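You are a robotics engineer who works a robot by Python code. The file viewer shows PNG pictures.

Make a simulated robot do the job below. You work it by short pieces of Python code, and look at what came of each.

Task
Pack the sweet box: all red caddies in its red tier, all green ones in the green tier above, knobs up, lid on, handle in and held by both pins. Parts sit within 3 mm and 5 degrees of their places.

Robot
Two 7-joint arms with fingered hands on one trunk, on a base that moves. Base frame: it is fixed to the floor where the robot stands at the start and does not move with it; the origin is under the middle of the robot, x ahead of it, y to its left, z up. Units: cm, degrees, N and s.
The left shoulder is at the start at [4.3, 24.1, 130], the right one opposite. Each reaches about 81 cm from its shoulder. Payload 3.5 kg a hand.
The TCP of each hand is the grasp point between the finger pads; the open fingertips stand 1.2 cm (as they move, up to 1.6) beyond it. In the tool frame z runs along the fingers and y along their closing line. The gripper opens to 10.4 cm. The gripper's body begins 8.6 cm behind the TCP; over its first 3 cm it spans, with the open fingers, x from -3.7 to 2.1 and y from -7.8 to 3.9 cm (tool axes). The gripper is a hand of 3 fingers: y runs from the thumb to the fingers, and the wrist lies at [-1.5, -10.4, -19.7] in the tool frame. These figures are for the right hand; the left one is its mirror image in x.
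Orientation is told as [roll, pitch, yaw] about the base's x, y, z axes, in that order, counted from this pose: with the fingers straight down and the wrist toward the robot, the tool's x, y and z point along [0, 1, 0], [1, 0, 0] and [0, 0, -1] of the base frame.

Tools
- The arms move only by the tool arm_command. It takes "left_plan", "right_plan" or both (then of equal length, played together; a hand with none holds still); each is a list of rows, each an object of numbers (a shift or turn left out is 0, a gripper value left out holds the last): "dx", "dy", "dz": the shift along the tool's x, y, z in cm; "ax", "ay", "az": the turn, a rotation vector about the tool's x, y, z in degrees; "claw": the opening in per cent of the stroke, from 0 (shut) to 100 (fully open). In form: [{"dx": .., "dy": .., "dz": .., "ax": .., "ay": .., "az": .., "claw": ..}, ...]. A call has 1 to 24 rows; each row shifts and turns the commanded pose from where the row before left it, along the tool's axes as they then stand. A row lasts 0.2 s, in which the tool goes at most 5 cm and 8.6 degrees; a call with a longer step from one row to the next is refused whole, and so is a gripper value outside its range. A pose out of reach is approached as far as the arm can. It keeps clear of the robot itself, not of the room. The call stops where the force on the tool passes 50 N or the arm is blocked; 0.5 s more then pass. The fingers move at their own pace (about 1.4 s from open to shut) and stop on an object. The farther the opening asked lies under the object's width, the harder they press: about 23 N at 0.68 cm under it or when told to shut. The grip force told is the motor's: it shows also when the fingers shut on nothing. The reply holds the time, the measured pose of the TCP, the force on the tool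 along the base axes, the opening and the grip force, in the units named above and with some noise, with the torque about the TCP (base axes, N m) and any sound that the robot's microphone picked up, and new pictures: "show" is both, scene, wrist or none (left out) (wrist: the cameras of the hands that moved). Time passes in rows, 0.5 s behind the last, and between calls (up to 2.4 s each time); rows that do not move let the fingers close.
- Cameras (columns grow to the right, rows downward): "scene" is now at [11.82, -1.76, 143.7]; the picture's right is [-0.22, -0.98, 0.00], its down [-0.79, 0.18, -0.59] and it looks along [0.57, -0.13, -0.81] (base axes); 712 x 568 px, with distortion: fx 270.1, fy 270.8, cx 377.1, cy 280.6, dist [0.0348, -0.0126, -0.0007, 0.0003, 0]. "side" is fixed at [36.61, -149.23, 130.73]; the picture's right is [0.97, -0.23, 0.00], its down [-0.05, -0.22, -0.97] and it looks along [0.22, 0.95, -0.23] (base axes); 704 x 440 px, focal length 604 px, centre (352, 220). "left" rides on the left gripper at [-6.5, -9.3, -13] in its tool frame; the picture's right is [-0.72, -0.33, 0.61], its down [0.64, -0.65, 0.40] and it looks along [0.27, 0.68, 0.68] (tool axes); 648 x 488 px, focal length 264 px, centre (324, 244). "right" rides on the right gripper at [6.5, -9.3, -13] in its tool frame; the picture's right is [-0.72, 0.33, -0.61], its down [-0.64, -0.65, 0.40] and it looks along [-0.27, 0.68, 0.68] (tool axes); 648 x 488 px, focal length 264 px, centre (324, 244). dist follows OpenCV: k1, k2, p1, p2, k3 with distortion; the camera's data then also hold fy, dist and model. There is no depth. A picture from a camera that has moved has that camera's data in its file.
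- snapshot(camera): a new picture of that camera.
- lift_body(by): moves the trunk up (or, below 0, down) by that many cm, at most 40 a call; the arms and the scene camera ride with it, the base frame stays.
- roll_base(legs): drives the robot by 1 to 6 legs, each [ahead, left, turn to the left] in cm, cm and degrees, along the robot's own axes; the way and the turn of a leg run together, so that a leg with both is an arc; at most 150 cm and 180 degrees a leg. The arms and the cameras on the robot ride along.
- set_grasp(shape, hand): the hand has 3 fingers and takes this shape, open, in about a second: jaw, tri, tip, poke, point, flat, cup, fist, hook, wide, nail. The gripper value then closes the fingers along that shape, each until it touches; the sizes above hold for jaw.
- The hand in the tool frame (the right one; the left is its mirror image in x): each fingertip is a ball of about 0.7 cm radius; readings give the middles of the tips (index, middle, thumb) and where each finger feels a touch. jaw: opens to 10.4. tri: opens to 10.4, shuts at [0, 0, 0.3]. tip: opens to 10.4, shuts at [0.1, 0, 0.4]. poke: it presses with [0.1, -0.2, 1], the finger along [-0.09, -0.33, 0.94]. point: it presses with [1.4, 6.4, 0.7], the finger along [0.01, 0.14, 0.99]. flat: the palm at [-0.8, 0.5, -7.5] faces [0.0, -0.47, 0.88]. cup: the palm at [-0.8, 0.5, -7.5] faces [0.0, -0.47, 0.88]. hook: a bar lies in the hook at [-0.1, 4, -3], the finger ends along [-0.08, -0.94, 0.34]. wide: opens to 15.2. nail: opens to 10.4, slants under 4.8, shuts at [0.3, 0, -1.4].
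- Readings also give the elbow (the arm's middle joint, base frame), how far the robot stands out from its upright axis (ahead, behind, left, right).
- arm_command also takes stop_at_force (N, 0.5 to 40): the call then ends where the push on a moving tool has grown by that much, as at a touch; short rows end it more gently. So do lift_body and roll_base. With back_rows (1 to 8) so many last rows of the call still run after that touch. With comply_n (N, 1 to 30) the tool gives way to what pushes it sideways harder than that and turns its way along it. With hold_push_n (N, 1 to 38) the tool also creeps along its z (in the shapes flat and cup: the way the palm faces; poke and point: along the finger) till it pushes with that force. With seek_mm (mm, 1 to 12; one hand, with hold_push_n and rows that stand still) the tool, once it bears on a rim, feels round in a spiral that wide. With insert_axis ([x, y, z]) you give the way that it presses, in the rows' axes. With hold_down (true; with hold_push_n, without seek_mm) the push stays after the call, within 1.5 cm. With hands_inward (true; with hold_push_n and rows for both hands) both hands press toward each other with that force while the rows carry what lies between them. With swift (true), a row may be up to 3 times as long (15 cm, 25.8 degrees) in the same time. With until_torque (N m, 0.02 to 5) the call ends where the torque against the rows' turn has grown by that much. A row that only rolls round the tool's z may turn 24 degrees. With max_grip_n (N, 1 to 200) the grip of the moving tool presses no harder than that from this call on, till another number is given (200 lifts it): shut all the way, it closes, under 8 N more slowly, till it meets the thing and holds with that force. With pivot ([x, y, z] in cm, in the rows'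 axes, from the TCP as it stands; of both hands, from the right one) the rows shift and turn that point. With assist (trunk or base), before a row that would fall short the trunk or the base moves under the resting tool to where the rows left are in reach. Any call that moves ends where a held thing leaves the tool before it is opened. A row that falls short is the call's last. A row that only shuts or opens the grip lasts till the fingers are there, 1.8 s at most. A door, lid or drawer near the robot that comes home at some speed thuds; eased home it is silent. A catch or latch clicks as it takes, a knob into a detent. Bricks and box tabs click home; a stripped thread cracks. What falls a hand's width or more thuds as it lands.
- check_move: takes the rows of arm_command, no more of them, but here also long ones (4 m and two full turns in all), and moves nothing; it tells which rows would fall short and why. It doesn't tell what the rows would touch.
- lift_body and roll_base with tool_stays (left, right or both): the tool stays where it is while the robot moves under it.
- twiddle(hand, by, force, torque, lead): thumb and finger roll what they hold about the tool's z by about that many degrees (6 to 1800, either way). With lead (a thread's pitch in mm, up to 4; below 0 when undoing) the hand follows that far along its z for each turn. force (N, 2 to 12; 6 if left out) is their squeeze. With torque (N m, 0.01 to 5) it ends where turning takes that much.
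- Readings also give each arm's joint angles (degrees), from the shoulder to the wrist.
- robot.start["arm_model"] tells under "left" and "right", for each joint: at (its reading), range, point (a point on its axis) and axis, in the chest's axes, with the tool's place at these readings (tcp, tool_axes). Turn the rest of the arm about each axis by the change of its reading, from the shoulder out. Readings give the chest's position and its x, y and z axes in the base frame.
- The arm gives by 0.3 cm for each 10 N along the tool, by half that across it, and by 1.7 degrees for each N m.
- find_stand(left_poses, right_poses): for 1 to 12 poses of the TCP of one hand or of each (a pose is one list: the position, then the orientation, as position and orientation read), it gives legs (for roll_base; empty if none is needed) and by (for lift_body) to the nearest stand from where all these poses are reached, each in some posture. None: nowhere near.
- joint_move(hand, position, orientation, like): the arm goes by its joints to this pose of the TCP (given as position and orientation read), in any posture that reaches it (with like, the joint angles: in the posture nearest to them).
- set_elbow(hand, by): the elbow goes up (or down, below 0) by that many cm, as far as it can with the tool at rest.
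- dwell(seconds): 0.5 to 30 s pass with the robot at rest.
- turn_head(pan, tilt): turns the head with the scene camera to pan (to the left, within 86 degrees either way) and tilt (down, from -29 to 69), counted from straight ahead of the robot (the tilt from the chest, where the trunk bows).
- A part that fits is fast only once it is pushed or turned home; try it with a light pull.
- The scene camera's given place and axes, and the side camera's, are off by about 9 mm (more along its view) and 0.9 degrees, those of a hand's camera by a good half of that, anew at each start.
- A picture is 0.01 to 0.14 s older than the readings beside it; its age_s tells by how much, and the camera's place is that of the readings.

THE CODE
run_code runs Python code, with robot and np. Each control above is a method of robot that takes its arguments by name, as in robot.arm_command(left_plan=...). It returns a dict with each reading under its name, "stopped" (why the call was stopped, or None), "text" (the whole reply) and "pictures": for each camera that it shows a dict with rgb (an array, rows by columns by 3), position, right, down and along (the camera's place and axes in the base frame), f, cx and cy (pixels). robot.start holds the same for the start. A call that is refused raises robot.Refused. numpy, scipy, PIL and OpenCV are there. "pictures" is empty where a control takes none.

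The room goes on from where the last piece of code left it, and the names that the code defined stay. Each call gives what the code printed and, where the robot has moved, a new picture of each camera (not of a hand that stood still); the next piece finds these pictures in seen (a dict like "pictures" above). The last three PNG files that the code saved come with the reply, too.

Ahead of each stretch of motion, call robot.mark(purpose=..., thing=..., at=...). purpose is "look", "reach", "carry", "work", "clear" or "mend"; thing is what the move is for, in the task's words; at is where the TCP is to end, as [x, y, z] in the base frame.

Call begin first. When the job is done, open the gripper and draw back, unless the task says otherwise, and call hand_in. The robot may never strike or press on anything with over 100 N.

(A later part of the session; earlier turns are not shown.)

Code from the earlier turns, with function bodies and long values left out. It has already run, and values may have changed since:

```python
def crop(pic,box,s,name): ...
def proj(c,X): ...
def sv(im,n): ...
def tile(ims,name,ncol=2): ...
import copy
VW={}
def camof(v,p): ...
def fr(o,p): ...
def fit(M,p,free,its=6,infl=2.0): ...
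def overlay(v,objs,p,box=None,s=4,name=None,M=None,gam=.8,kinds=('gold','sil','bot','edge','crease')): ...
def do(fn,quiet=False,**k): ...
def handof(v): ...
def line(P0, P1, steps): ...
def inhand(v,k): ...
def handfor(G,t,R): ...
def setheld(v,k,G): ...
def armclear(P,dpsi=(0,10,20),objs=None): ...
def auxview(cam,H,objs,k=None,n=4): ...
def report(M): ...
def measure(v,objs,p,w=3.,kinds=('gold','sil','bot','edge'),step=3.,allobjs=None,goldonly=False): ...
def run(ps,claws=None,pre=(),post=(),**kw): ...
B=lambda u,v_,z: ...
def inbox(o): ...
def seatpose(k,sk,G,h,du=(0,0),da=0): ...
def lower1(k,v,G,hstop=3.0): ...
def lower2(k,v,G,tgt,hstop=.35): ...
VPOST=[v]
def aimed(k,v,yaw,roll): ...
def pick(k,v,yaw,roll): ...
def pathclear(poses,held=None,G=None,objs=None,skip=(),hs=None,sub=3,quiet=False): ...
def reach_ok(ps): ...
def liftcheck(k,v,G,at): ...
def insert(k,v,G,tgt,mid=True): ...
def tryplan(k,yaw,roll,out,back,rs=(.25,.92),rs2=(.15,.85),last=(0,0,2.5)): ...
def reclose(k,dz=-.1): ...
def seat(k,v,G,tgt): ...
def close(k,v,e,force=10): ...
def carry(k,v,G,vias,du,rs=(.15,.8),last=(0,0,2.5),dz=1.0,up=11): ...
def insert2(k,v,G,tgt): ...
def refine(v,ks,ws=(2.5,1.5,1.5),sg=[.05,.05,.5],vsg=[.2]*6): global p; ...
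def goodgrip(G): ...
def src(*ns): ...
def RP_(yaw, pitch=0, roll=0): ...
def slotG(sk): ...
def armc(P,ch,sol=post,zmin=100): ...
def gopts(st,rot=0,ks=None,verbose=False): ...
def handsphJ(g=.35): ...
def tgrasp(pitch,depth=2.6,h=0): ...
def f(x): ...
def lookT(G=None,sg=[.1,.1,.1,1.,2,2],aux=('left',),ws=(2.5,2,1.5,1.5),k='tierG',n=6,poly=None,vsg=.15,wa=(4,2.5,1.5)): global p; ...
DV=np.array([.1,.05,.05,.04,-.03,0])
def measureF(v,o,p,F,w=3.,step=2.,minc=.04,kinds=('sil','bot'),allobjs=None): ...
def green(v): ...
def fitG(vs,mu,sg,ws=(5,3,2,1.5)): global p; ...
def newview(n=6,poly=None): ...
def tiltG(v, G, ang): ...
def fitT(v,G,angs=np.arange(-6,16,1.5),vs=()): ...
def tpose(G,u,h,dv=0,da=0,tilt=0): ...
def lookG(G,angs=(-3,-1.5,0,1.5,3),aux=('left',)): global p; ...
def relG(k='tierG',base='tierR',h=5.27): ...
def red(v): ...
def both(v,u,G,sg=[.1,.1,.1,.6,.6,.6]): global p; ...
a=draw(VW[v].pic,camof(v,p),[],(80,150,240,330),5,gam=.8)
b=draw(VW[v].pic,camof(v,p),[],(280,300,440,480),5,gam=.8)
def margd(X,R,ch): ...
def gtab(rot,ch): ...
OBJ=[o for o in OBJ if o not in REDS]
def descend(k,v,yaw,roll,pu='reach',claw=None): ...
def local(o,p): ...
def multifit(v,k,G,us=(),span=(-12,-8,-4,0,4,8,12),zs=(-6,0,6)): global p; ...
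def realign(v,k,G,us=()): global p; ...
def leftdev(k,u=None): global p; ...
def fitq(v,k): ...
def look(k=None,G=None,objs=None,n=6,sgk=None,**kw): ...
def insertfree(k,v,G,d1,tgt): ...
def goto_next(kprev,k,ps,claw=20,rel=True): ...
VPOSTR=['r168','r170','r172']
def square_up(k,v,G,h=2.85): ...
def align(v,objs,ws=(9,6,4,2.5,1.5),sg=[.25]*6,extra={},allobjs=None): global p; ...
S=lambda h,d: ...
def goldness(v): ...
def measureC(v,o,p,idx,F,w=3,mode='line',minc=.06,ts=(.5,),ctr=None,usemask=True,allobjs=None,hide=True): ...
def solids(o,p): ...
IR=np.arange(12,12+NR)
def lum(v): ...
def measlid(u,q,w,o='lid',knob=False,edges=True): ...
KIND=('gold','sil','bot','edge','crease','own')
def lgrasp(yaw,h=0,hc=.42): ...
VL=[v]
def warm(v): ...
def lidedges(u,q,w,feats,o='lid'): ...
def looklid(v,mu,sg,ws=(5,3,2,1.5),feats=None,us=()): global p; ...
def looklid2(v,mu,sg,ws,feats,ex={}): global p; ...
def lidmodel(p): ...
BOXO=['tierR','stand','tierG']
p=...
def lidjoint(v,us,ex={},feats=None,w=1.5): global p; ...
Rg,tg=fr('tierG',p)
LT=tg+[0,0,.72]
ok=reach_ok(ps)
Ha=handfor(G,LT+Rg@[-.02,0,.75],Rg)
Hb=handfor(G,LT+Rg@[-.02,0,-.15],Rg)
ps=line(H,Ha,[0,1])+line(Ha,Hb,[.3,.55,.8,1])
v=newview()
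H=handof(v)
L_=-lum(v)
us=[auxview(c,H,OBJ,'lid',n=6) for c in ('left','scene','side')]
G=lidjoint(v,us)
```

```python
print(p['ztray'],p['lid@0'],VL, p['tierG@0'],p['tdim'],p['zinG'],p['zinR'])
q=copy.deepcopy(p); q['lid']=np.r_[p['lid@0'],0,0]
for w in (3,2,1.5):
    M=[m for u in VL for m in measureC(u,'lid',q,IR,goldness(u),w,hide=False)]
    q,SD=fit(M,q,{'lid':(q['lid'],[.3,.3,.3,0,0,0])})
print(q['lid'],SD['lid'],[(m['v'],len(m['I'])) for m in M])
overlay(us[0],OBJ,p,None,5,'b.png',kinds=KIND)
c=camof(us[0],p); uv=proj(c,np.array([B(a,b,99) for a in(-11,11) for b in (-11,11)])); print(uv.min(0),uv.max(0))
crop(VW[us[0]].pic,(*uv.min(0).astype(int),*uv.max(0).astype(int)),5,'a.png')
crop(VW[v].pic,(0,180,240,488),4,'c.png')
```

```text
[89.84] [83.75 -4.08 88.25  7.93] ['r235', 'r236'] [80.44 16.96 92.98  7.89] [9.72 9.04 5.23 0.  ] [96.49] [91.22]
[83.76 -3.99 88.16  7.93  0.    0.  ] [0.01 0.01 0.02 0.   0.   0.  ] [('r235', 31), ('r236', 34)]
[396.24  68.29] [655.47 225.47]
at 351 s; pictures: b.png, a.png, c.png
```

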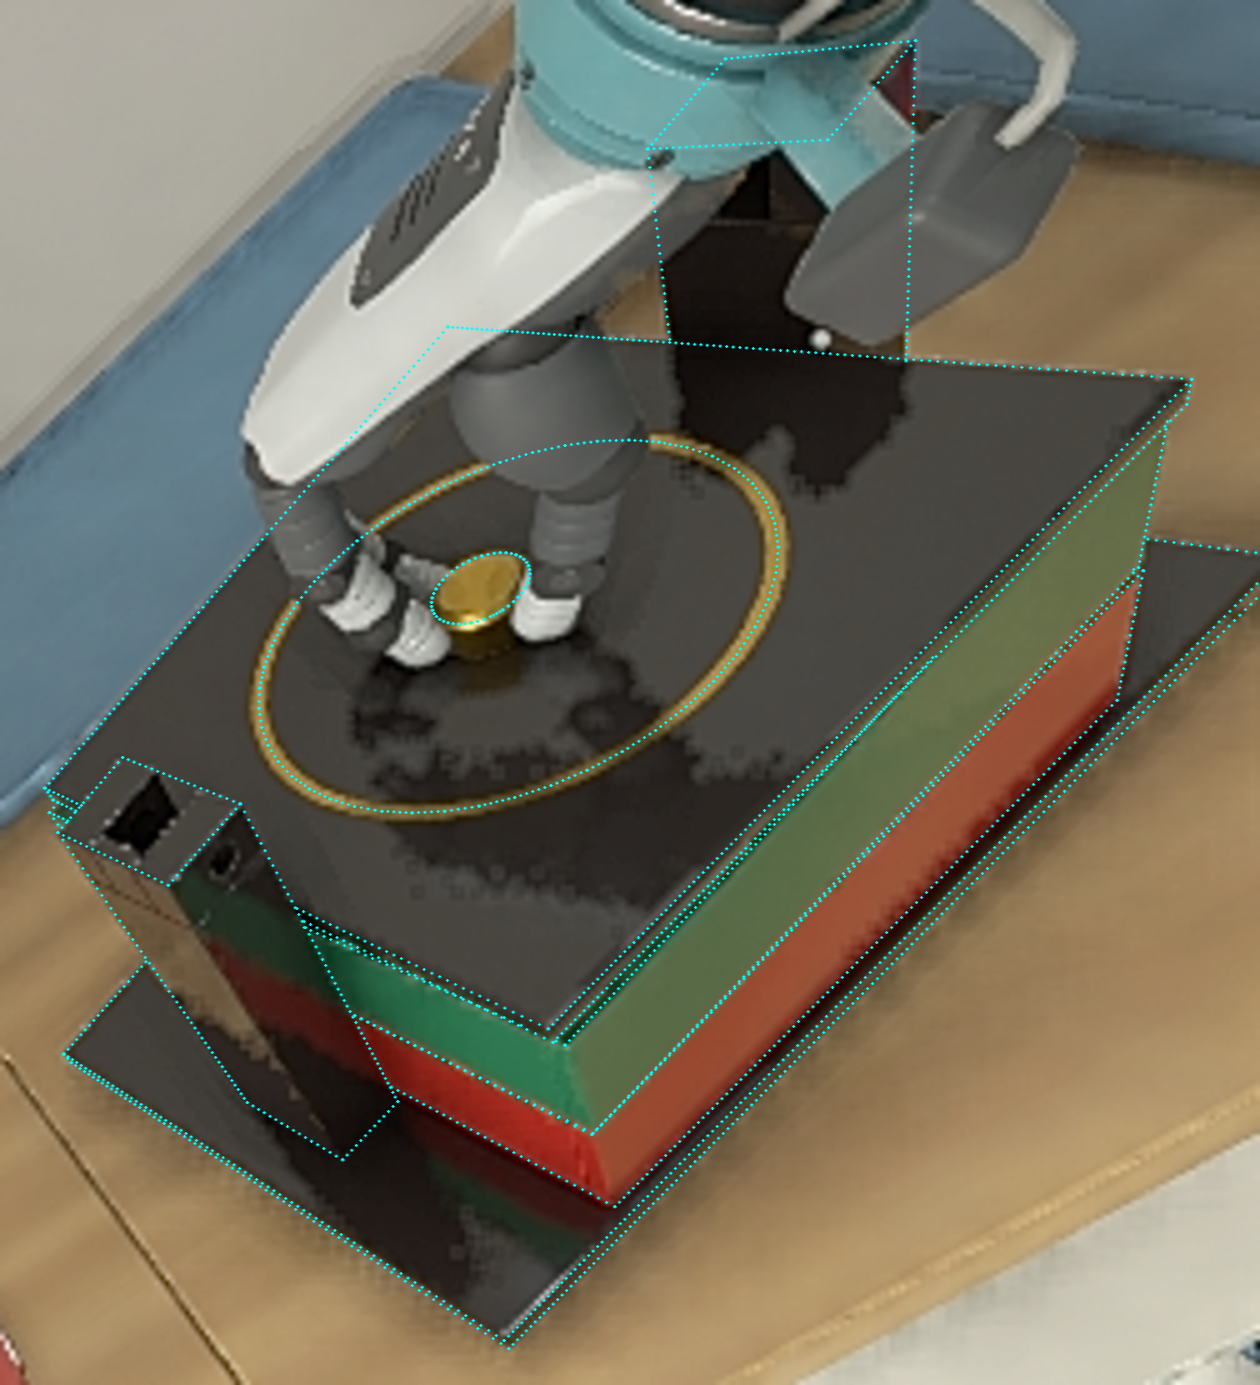

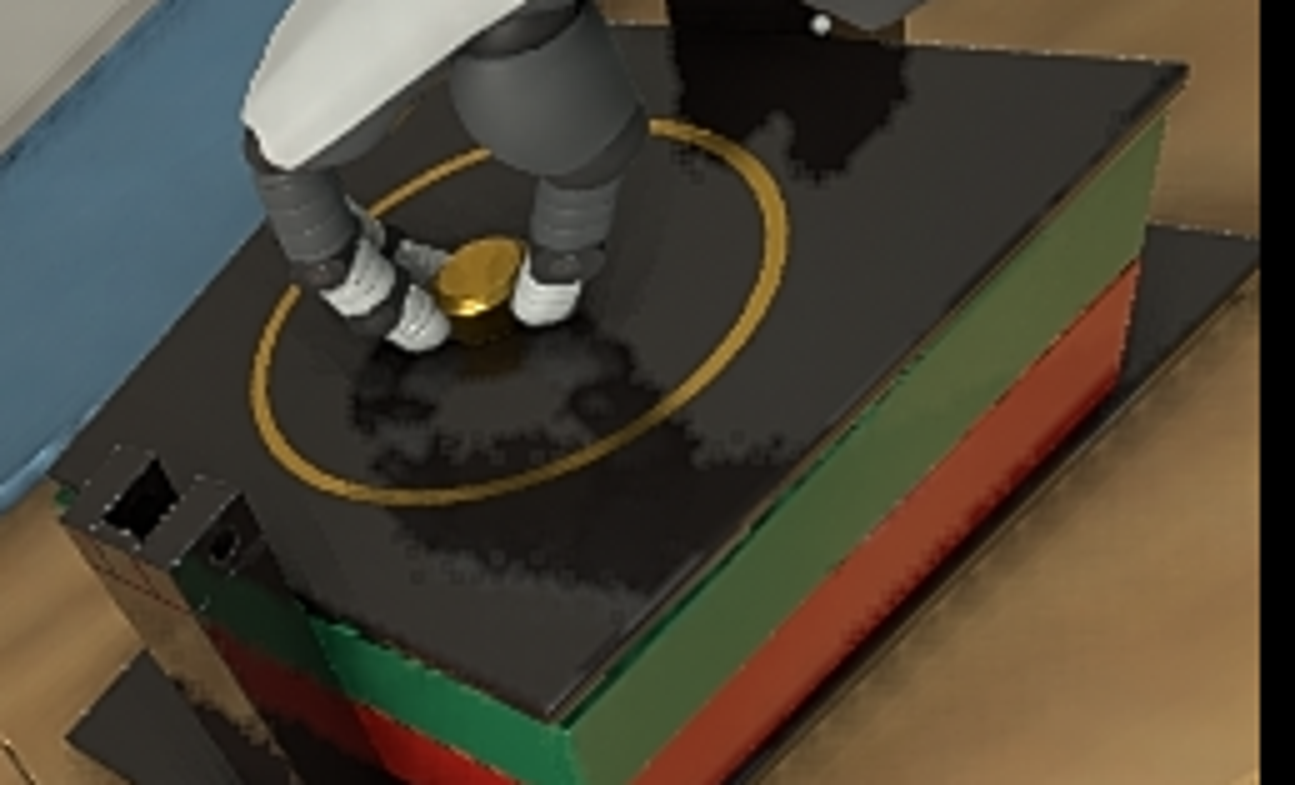

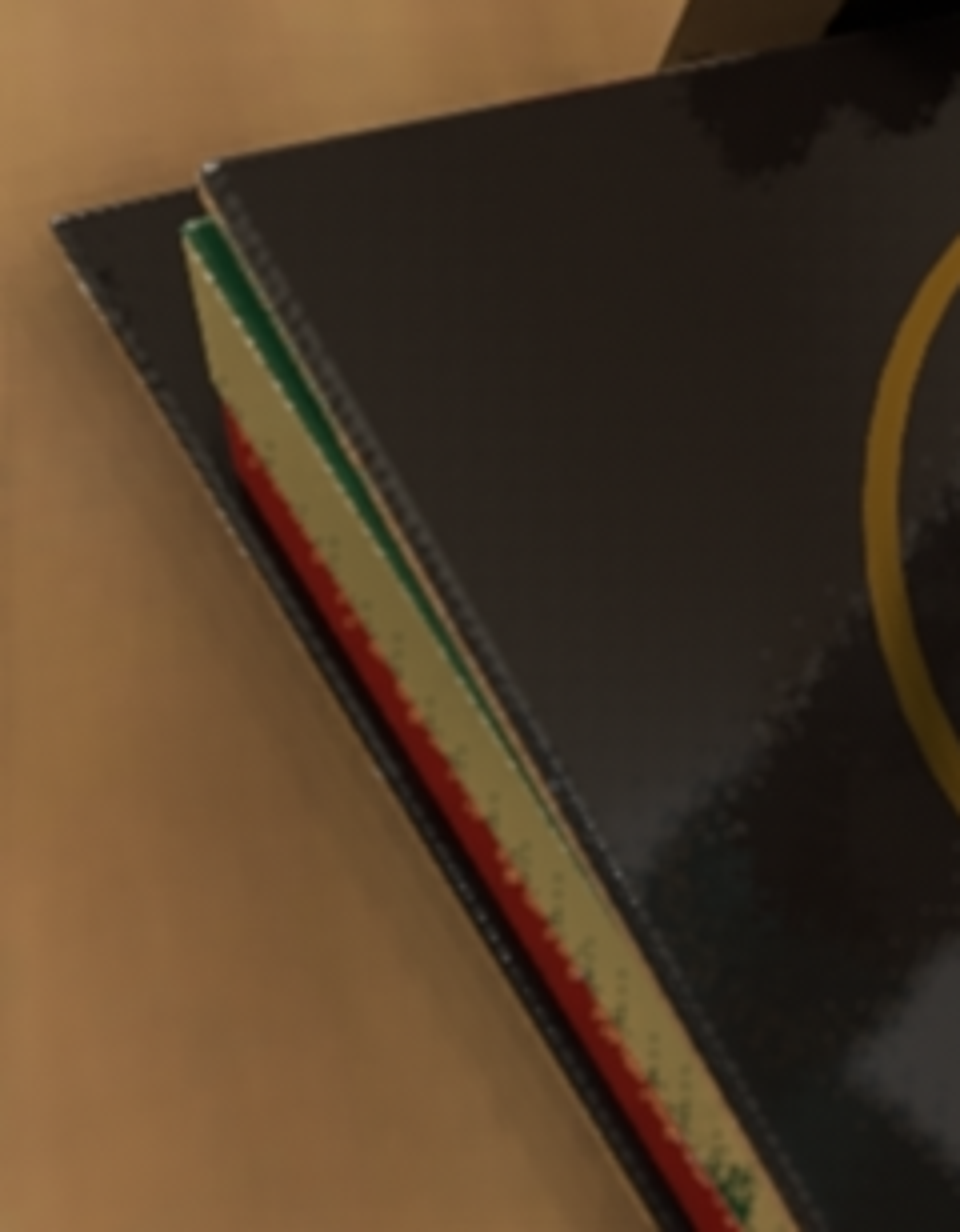

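```python
print(p['dim']); H=handof(v)
Ha=handfor(G,LT+Rg@[-.02,0,.33],Rg)
r=run(line(H,Ha,[0,.6,1]))
def lidnow(G,show=True):
    global v,us
    v=newview(); setheld(v,'lid',G); H=handof(v); L_=-lum(v)
    looklid2(v,p['lid'].copy(),[.2,.2,.2,3,3,3],(4,3,2),{0:L_,2:L_})
    us=[auxview(c,H,OBJ,'lid',n=6) for c in ('left','scene','side')]
    G=lidjoint(v,us)
    if show: tile([np.array(crop(VW[us[0]].pic,(396,68,648,235),4,'b.png')),np.array(crop(VW[us[2]].pic,(205,170,340,260),7,'b.png'))],'b.png',1)
    return G
G=lidnow(G)
```

```text
[17.91  0.1   0.41  2.56]
arm_command t 351.7 stop None | [50.07, 7.25, 100.54] [-0.7, -0.2, 45.4] F [-0.6, -0.4, -2.9] open 1.36 grip 16.2 
   q [62.8, 35.3, -72.8, 117.3, 31.1, -88.9, 71.4] elb [54.96, -26.53, 116.66] tips [[0.51, 1.3, 0.38], [-1.03, 1.47, 0.39], [0.07, -1.65, 0.32]] chest [10.19, -15.27, 129.64]
   > right_touch: [[0.28, 0.92, 0.42], [-0.88, 1.1, 0.22], [0.01, -1.21, 0.33]]
   > right joints allow a turn about the tool's z of: [110.0, -220.0]
    r253/lid:0+34g/0.07 r253/lid:0+16g/0.14 r253/lid:0+31g/0.07
    lid [50.49  6.71 99.83 20.02  0.36  0.21] sd [0.01 0.01 0.01 0.1  0.16 0.13] in hand [-0.33 -0.03  0.94] [9.71 0.72 6.4  1.2  1.7  0.15]
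    r253/lid:0+34g/0.12 r253/lid:0+16g/0.14 r253/lid:0+31g/0.08 r253/stand:139+0g/0.96 r253/tierG:107+0g/0.26 lx254/lid:0+36g/0.18 lx254/lid:34+0g/0.05 lx254/tierR:69+0g/0.36 lx254/stand:156+0g/0.24 lx254/tierG:77+0g/0.11 sx255/lid:0+16g/0.11 sx255/lid:36+0g/0.34 sx255/tierR:32+0g/0.40 sx255/stand:122+0g/0.14 sx255/tierG:44+0g/0.18 sx256/lid:18+0g/0.34 sx256/tierR:29+0g/0.24 sx256/stand:82+0g/0.32 sx256/tierG:53+0g/0.49
   lid [50.47  6.92 99.65 20.01  0.39  0.24] sd [0.01 0.01 0.02 0.09 0.13 0.12] 
   rel [ 0.09  0.03  0.27 -1.38  0.45  0.08] in hand [-0.33 -0.04  0.94] [9.71 0.72 6.4  1.2  1.7  0.15] [-0.07 -0.08  0.23  0.03 -0.05  0.03]
at 352 s; pictures: scene, side, b.png
```

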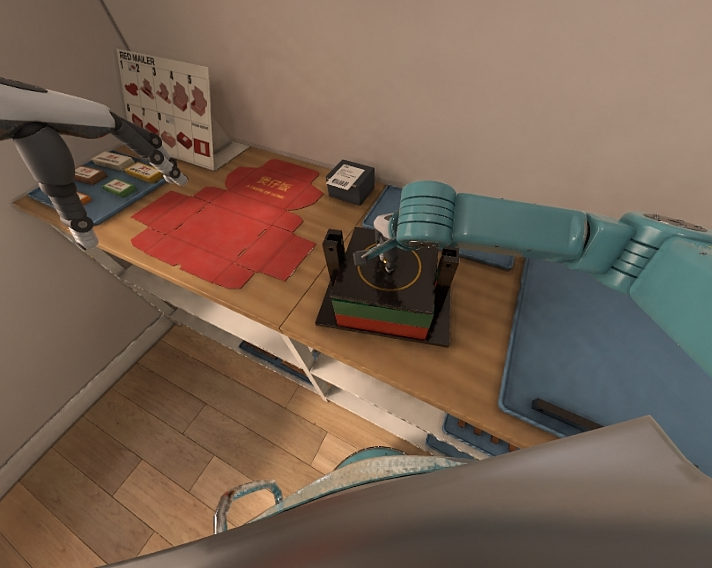

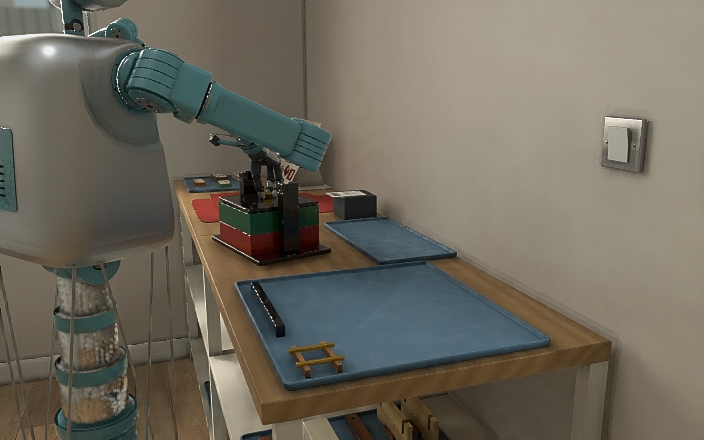

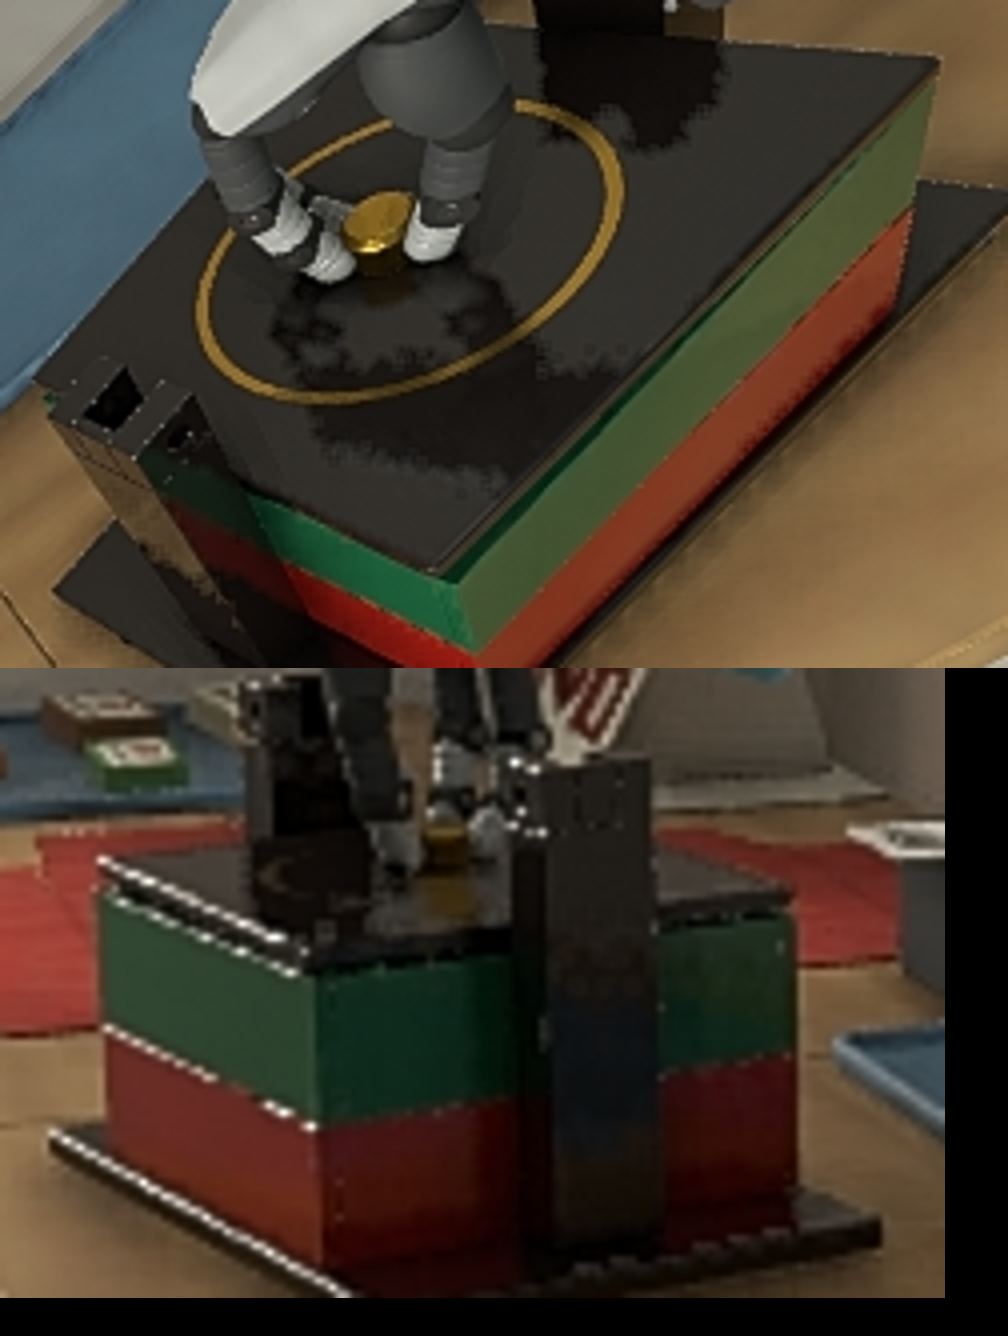

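```python
H=handof(v); Ha=handfor(G,LT+Rg@[0,0,.5],Rg)
Hm=(H[0]+[0,0,.2],H[1])
r=run([H,Hm]+line(Hm,Ha,[.6,1]))
G=lidnow(G)
```

```text
arm_command t 352.6 stop None | [49.95, 7.25, 100.57] [-1.3, -0.1, 46.7] F [-0.3, -0.3, -2.1] open 1.37 grip 15.9 
   q [63.2, 35.2, -72.8, 117.4, 31.6, -88.9, 70.4] elb [55.25, -26.31, 116.8] tips [[0.51, 1.3, 0.38], [-1.03, 1.47, 0.39], [0.07, -1.65, 0.32]] chest [10.19, -15.26, 129.64]
   > right_touch: [[0.28, 0.95, 0.43], [-0.91, 1.04, 0.27], [-0.12, -1.38, 0.28]]
   > right joints allow a turn about the tool's z of: [110.0, -220.0]
    r257/lid:0+34g/0.05 r257/lid:0+17g/0.13 r257/lid:0+31g/0.06
    lid [50.32  6.86 99.86 20.24  0.04 -0.12] sd [0.01 0.01 0.01 0.1  0.16 0.13] in hand [-0.34 -0.04  0.94] [9.71 0.72 6.4  1.2  1.7  0.15]
    r257/lid:0+34g/0.16 r257/lid:0+17g/0.18 r257/lid:0+31g/0.06 r257/stand:155+0g/0.38 r257/tierG:123+0g/0.11 lx258/lid:0+33g/0.08 lx258/lid:32+0g/0.15 lx258/tierR:69+0g/0.30 lx258/stand:147+0g/0.29 lx258/tierG:78+0g/0.17 sx259/lid:0+16g/0.06 sx259/lid:36+0g/0.30 sx259/tierR:32+0g/0.28 sx259/stand:123+0g/0.15 sx259/tierG:47+0g/0.18 sx260/lid:17+0g/0.31 sx260/tierR:29+0g/0.23 sx260/stand:83+0g/0.31 sx260/tierG:56+0g/0.57
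   lid [50.32  6.9  99.83 20.24 -0.07 -0.26] sd [0.01 0.01 0.02 0.08 0.12 0.11] 
   rel [-0.06  0.06  0.45 -1.15 -0.16 -0.22] in hand [-0.34 -0.05  0.92] [9.71 0.72 6.4  1.2  1.7  0.15] [-0.03  0.05  0.09  0.09  0.31  0.03]
at 353 s; pictures: scene, side, b.png
```

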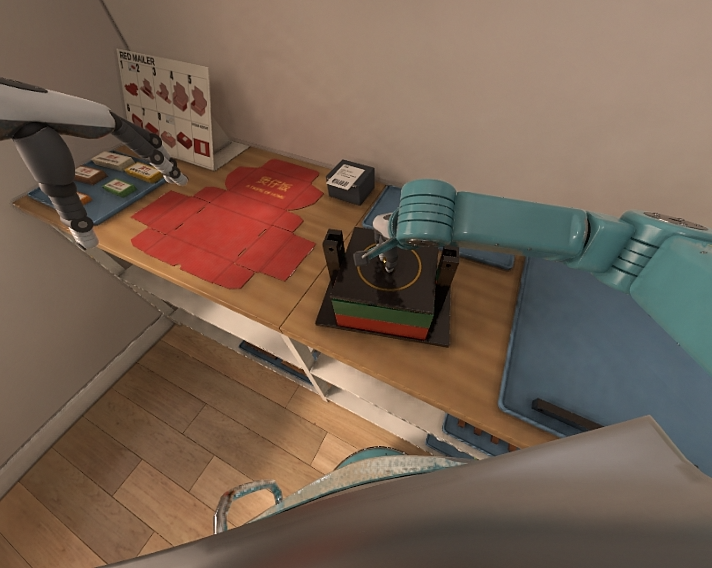

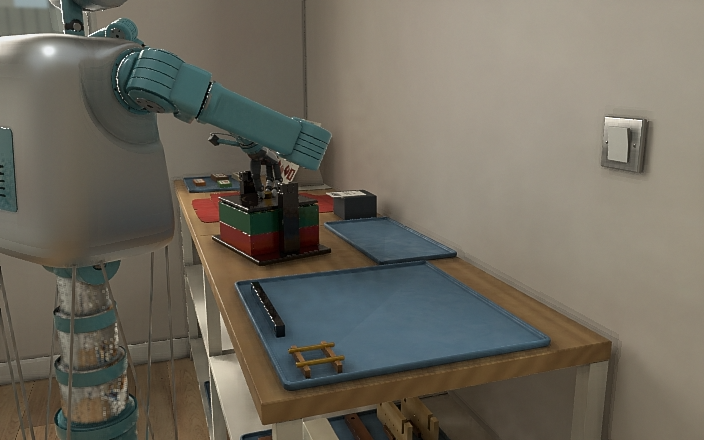

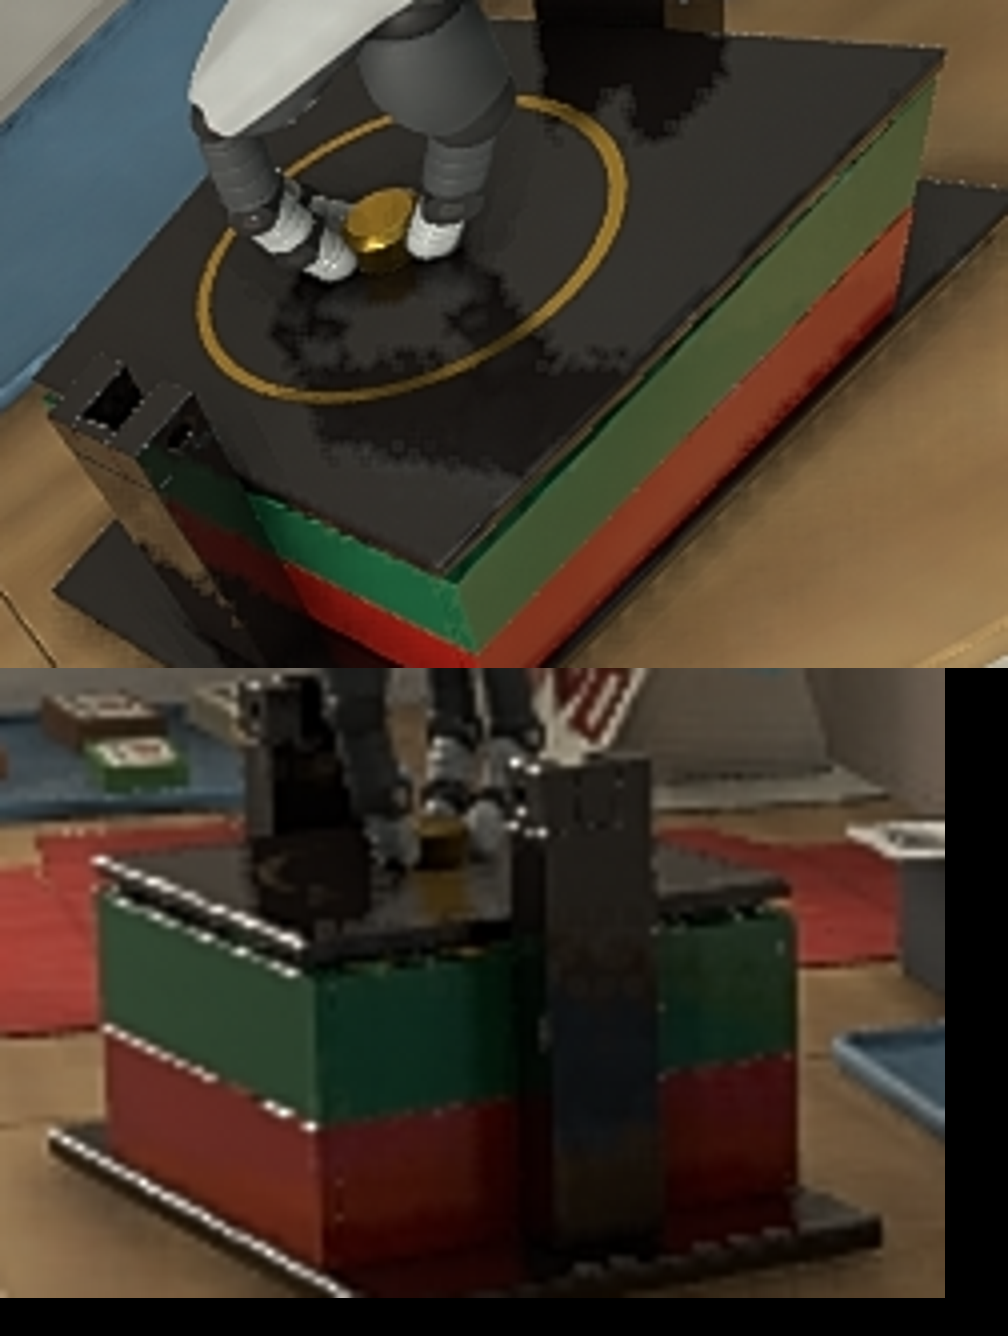

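```python
r=robot.snapshot(camera='right'); print(r['clock'],r['right_force'],r['right_ft_torque'],r['right_position'],r['right_orientation'],r['right_fingertips'])
vo=v
G=lidnow(G,False)
a=VW[vo].pic['rgbf']; b=VW[v].pic['rgbf']; sv(np.clip(128+(a-b)*3,0,255).astype(np.uint8),'a.png')
overlay(v,OBJ,p,(0,40,560,488),2.3,'b.png',kinds=KIND)
```

```text
Traceback (most recent call last):
  File "code183", line 1, in <module>
    r=robot.snapshot(camera='right'); print(r['clock'],r['right_force'],r['right_ft_torque'],r['right_position'],r['right_orientation'],r['right_fingertips'])
                                            ~^^^^^^^^^
KeyError: 'clock'
at 353 s; pictures: none, as the robot has not moved
```

```python
vo=v
G=lidnow(G,False)
a=VW[vo].pic['rgbf']; b=VW[v].pic['rgbf']; sv(np.clip(128+(a-b)*3,0,255).astype(np.uint8),'a.png')
overlay(v,OBJ,p,(0,40,560,488),2.3,'b.png',kinds=KIND)
for u in ['r241','r245','r249','r253','r257',v]:
    print(u,VW[u].r['right_ft_torque'] if hasattr(VW[u],'r') and VW[u].r else None)
```

```text
r261/lid:0+34g/0.06 r261/lid:0+17g/0.13 r261/lid:0+31g/0.05
    lid [50.32  6.86 99.86 20.24  0.04 -0.12] sd [0.01 0.01 0.01 0.1  0.16 0.13] in hand [-0.34 -0.04  0.94] [9.71 0.72 6.4  1.2  1.7  0.15]
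    r261/lid:0+34g/0.15 r261/lid:0+17g/0.18 r261/lid:0+31g/0.05 r261/stand:155+0g/0.38 r261/tierG:123+0g/0.12 lx262/lid:0+33g/0.08 lx262/lid:32+0g/0.15 lx262/tierR:69+0g/0.31 lx262/stand:146+0g/0.28 lx262/tierG:78+0g/0.17 sx263/lid:0+16g/0.06 sx263/lid:36+0g/0.31 sx263/tierR:32+0g/0.27 sx263/stand:123+0g/0.15 sx263/tierG:47+0g/0.17 sx264/lid:17+0g/0.31 sx264/tierR:29+0g/0.23 sx264/stand:83+0g/0.31 sx264/tierG:56+0g/0.57
   lid [50.32  6.9  99.83 20.24 -0.07 -0.26] sd [0.01 0.01 0.02 0.08 0.12 0.11] 
   rel [-0.06  0.06  0.45 -1.15 -0.16 -0.22] in hand [-0.34 -0.05  0.92] [9.71 0.72 6.4  1.2  1.7  0.15] [-0.03  0.05  0.09  0.09  0.31  0.03]
r241 [0.03, 0.0, 0.02]
r245 [0.04, 0.06, 0.02]
r249 [0.0, 0.01, 0.01]
r253 [0.03, -0.01, 0.01]
r257 [-0.01, 0.0, 0.02]
r261 [-0.01, 0.0, 0.02]
at 353 s; pictures: a.png, b.png
```

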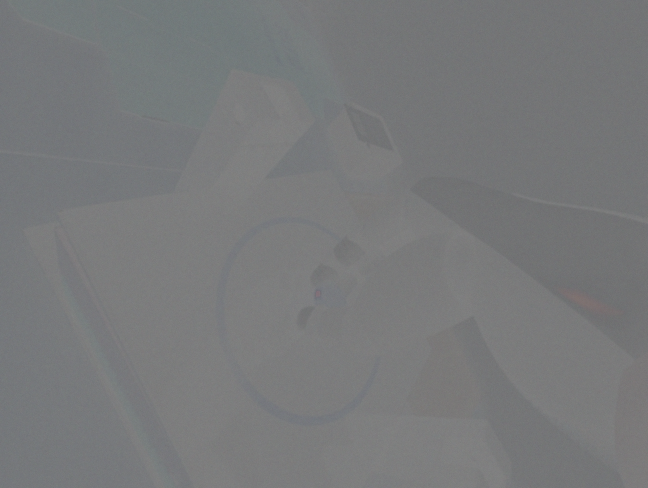

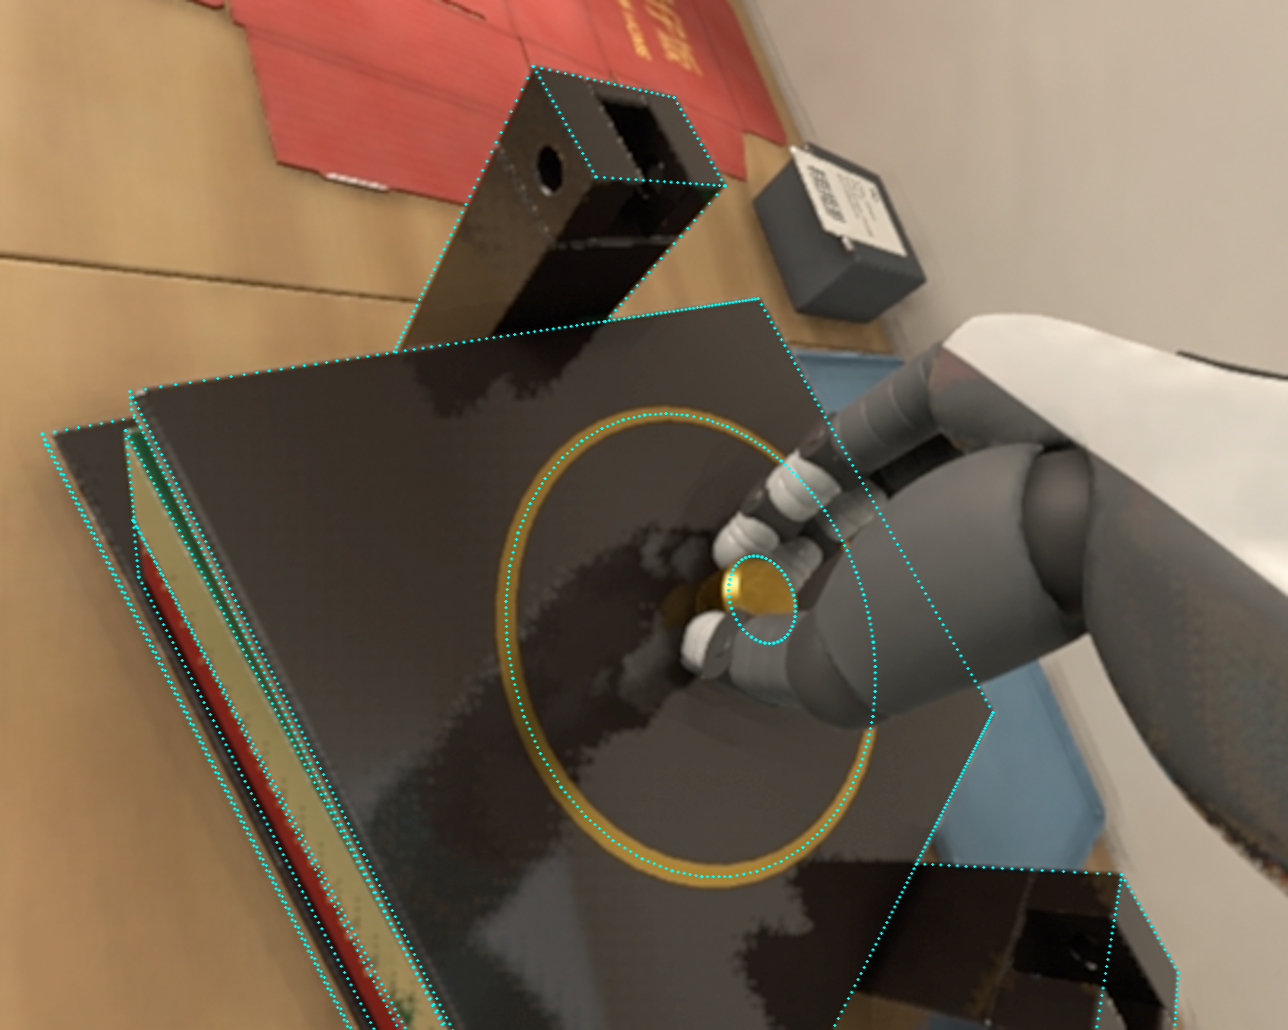

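```python
r=do('dwell',seconds=1.0); print(r['right_ft_torque'], [l for l in r['text'].split('\n') if 'force' in l])
G=lidnow(G,False)
```

```text
dwell t 353.6 stop None | [49.97, 7.24, 100.57] [-1.2, 0.0, 46.6] F [-0.19, -0.11, -2.61] open 1.36 grip 15.7 
   q [63.1, 35.3, -72.8, 117.4, 31.6, -88.9, 70.4] elb [55.25, -26.31, 116.8] tips [[0.53, 1.24, 0.34], [-1.03, 1.47, 0.39], [0.02, -1.76, 0.28]] chest [10.19, -15.26, 129.64]
   > right_touch: [[0.4, 0.93, 0.41], [-0.87, 1.07, 0.28], [-0.12, -1.11, 0.32]]
[0.01, 0.01, -0.01] ['left_force: [0.3, -0.2, 0.0]', 'left_mean force: [0.18, -0.23, 0.18]', 'left_grip_force: 0.0', 'right_force: [-0.7, -0.1, -2.7]', 'right_mean force: [-0.19, -0.11, -2.61]', 'right_grip_force: 15.7']
    r265/lid:0+33g/0.08 r265/lid:0+15g/0.18 r265/lid:0+29g/0.04
    lid [50.36  6.89 99.86 22.95  0.1   0.28] sd [0.01 0.01 0.01 0.1  0.16 0.14] in hand [-0.32 -0.    0.94] [9.71 0.72 6.4  1.2  1.7  0.15]
    r265/lid:0+33g/0.17 r265/lid:0+15g/0.19 r265/lid:0+29g/0.03 r265/stand:150+0g/0.41 r265/tierG:122+0g/0.11 lx266/lid:0+36g/0.07 lx266/lid:32+0g/0.19 lx266/tierR:69+0g/0.34 lx266/stand:154+0g/0.25 lx266/tierG:78+0g/0.16 sx267/lid:0+16g/0.04 sx267/lid:36+0g/0.26 sx267/tierR:32+0g/0.36 sx267/stand:122+0g/0.14 sx267/tierG:36+0g/0.17 sx268/lid:19+0g/0.28 sx268/tierR:29+0g/0.24 sx268/stand:79+0g/0.34 sx268/tierG:57+0g/0.51
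   lid [50.36  6.93 99.82 22.94  0.01  0.13] sd [0.01 0.01 0.02 0.08 0.12 0.12] 
   rel [-0.02  0.08  0.44  1.55  0.06  0.12] in hand [-0.31 -0.01  0.93] [9.71 0.72 6.4  1.2  1.7  0.15] [-0.04  0.05  0.09  0.08  0.31  0.03]
at 354 s; pictures: scene, side
```

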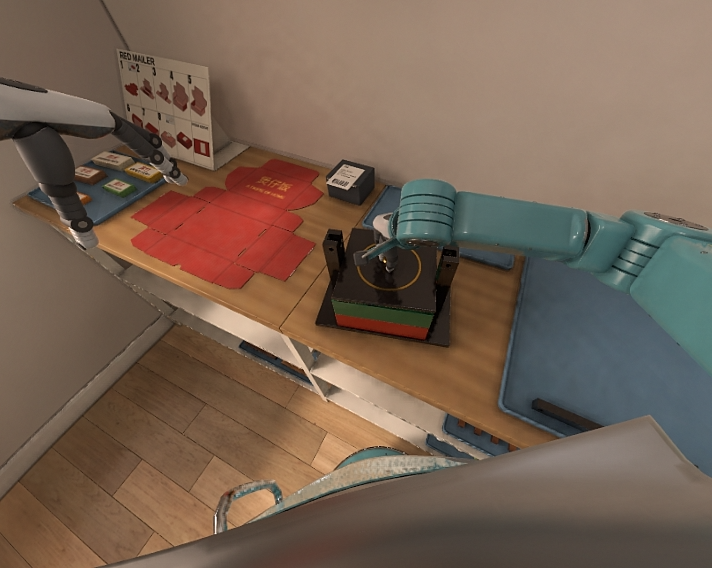

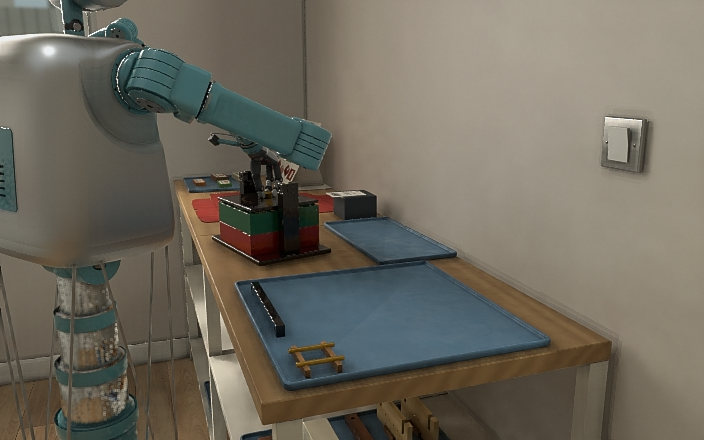

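```python
def quicklid(G):
    global p
    v=newview(2); p['v_'+v]=DVL.copy(); setheld(v,'lid',G); L_=-lum(v); mu=p['lid'].copy()
    for w in (12,7,4,2,1.5):
        M=measureC(v,'lid',p,IR,goldness(v),min(w,3))+lidedges(v,p,w,{0:L_,2:L_}); p,SD=fit(M,p,{'lid':(mu,[.1,.1,.1,5,1,1])})
    return v
DVL=p['v_'+v].copy(); YS=[]
for i in range(6):
    r=do('dwell',quiet=True,seconds=.5); v=quicklid(G); e=relG('lid','tierG',.72); YS.append((r['clock'],e[3])); print(r['clock'],e,r['right_fingertips'],r['right_grip_force'],r['right_mean force'])
```

```text
354.1 [-0.01  0.07  0.43  1.44  0.15 -0.09] [[0.53, 1.24, 0.34], [-1.03, 1.47, 0.39], [0.02, -1.76, 0.28]] 16.4 [-0.25, 0.16, -2.97]
354.6 [-0.02  0.08  0.43  1.45  0.13 -0.07] [[0.53, 1.24, 0.34], [-1.03, 1.47, 0.39], [0.02, -1.76, 0.28]] 15.4 [0.23, 0.11, -2.71]
355.1 [-0.02  0.08  0.43  1.45  0.14 -0.08] [[0.53, 1.24, 0.34], [-1.03, 1.47, 0.39], [0.02, -1.76, 0.28]] 16.0 [0.04, 0.06, -2.7]
355.6 [-0.02  0.08  0.43  1.46  0.13 -0.06] [[0.53, 1.24, 0.34], [-1.03, 1.47, 0.39], [0.02, -1.76, 0.28]] 16.4 [-0.02, -0.27, -2.56]
356.2 [-0.01  0.08  0.42  1.45  0.13 -0.07] [[0.53, 1.24, 0.34], [-1.03, 1.47, 0.39], [0.02, -1.76, 0.28]] 16.4 [0.09, 0.1, -2.83]
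356.7 [-0.02  0.08  0.42  1.46  0.14 -0.07] [[0.53, 1.24, 0.34], [-1.03, 1.47, 0.39], [0.02, -1.76, 0.28]] 15.8 [0.19, -0.23, -2.69]
at 357 s; pictures: scene, side
```

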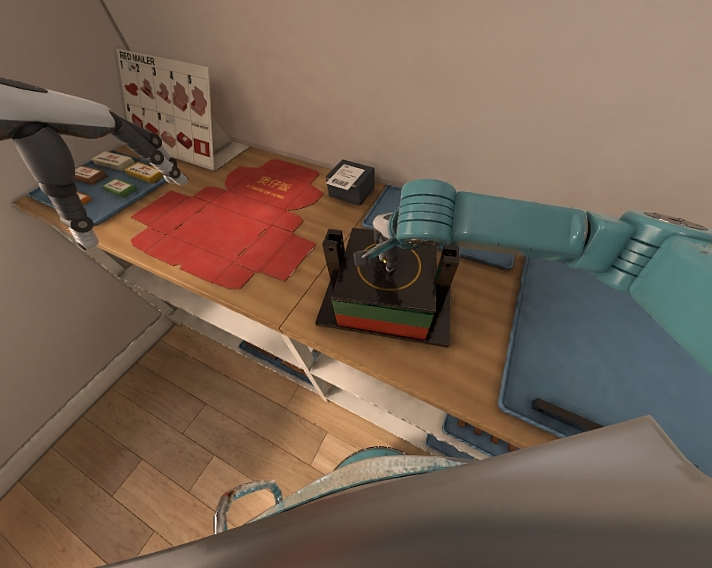

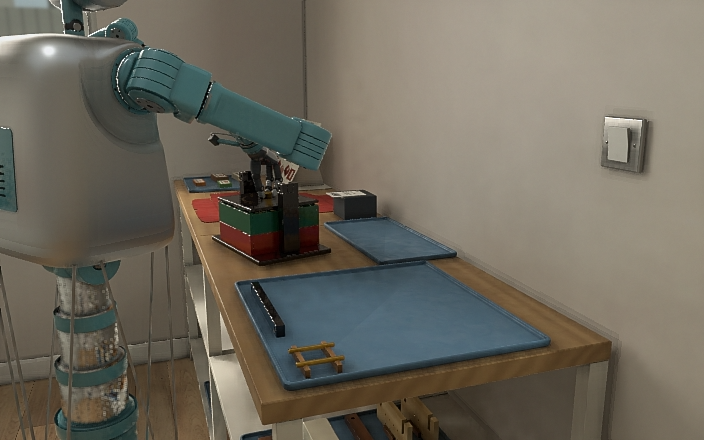

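```python
G=inhand(v,'lid'); H=handof(v); Ha=handfor(G,LT+Rg@[-.01,0,.44],Rg)
r=run(line(H,Ha,[0,.5,1]),post=[{}]*5)
G=lidnow(G,False)
```

```text
arm_command t 358.1 stop None | [50.17, 6.99, 100.62] [-1.2, -0.1, 45.6] F [0.3, -0.13, -2.65] open 1.45 grip 16.5 
   q [63.0, 35.2, -72.7, 117.4, 31.3, -89.6, 71.1] elb [54.99, -26.58, 116.68] tips [[0.53, 1.24, 0.34], [-1.03, 1.47, 0.39], [0.09, -1.71, 0.31]] chest [10.19, -15.26, 129.64]
   > right_touch: [[0.48, 0.87, 0.42], [-0.91, 1.05, 0.3], [0.05, -1.18, 0.28]]
   > right joints allow a turn about the tool's z of: [100.0, -220.0]
    r275/lid:0+33g/0.07 r275/lid:0+15g/0.07 r275/lid:0+29g/0.04
    lid [50.47  6.8  99.91 20.37 -1.05 -0.16] sd [0.01 0.01 0.01 0.1  0.16 0.13] in hand [-0.32 -0.02  0.9 ] [9.71 0.72 6.4  1.2  1.7  0.15]
    r275/lid:0+33g/0.16 r275/lid:0+15g/0.09 r275/lid:0+29g/0.05 r275/stand:122+0g/0.31 r275/tierG:123+0g/0.11 lx276/lid:0+33g/0.12 lx276/lid:33+0g/0.09 lx276/tierR:69+0g/0.32 lx276/stand:150+0g/0.26 lx276/tierG:78+0g/0.14 sx277/lid:0+16g/0.09 sx277/lid:36+0g/0.27 sx277/tierR:32+0g/0.36 sx277/stand:123+0g/0.15 sx277/tierG:36+0g/0.16 sx278/lid:14+0g/0.41 sx278/tierR:29+0g/0.24 sx278/stand:83+0g/0.29 sx278/tierG:58+0g/0.53
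   lid [50.44  6.8  99.88 20.3  -1.12 -0.29] sd [0.01 0.01 0.02 0.08 0.12 0.11] 
   rel [ 0.01 -0.08  0.5  -1.1  -1.15  0.14] in hand [-0.31 -0.03  0.89] [9.71 0.72 6.4  1.2  1.7  0.15] [-0.02  0.07  0.07  0.04  0.24  0.06]
at 358 s; pictures: scene, side
```

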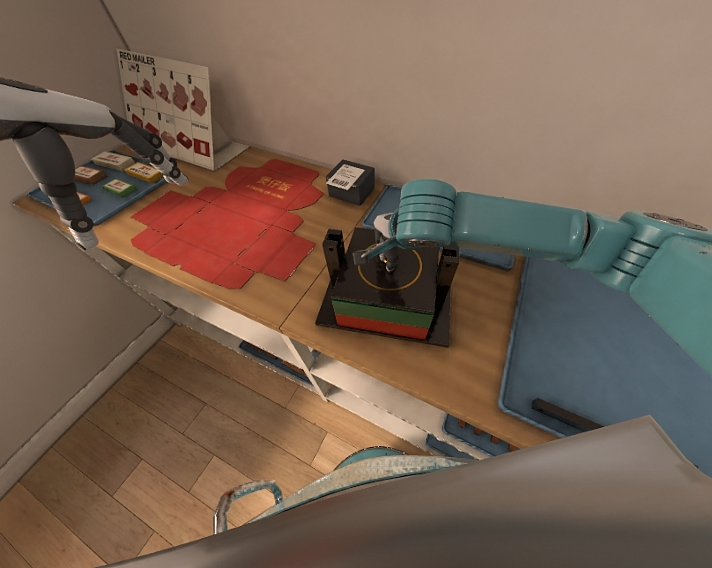

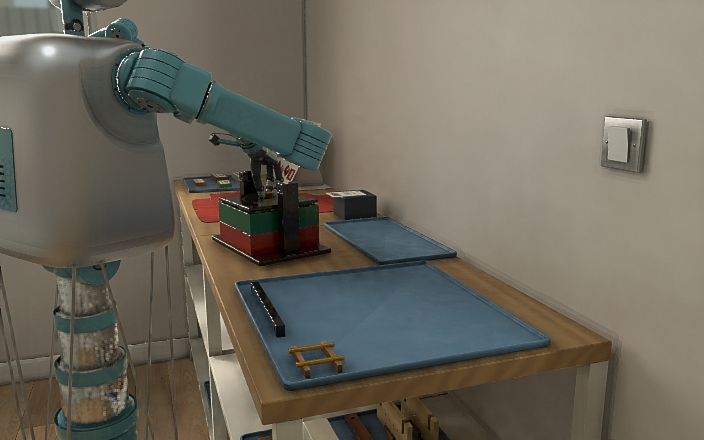

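```python
DVL=p['v_'+v].copy()
for i in range(3):
    r=do('dwell',quiet=True,seconds=.5); v=quicklid(G); e=relG('lid','tierG',.72); YS.append((r['clock'],e[3])); print(r['clock'],e,r['right_fingertips'],r['right_grip_force'],r['right_mean force'],r['right_orientation'],r['right_position'])
```

```text
358.6 [ 0.03 -0.09  0.49 -1.16 -1.09  0.01] [[0.53, 1.24, 0.34], [-1.03, 1.47, 0.39], [0.09, -1.71, 0.31]] 16.0 [-0.22, 0.17, -2.58] [-1.2, -0.1, 45.6] [50.18, 6.98, 100.63]
359.1 [ 0.03 -0.1   0.49 -1.16 -1.1   0.03] [[0.53, 1.24, 0.34], [-1.03, 1.47, 0.39], [0.09, -1.71, 0.31]] 15.6 [-0.36, -0.18, -2.68] [-1.2, 0.0, 45.4] [50.18, 6.98, 100.62]
359.6 [ 0.04 -0.15  0.49 -0.52 -1.07 -0.26] [[0.53, 1.24, 0.34], [-1.03, 1.47, 0.39], [-0.04, -1.64, 0.29]] 16.0 [-0.12, -0.02, -2.99] [-1.1, 0.0, 45.6] [50.18, 6.98, 100.62]
at 360 s; pictures: scene, side
```

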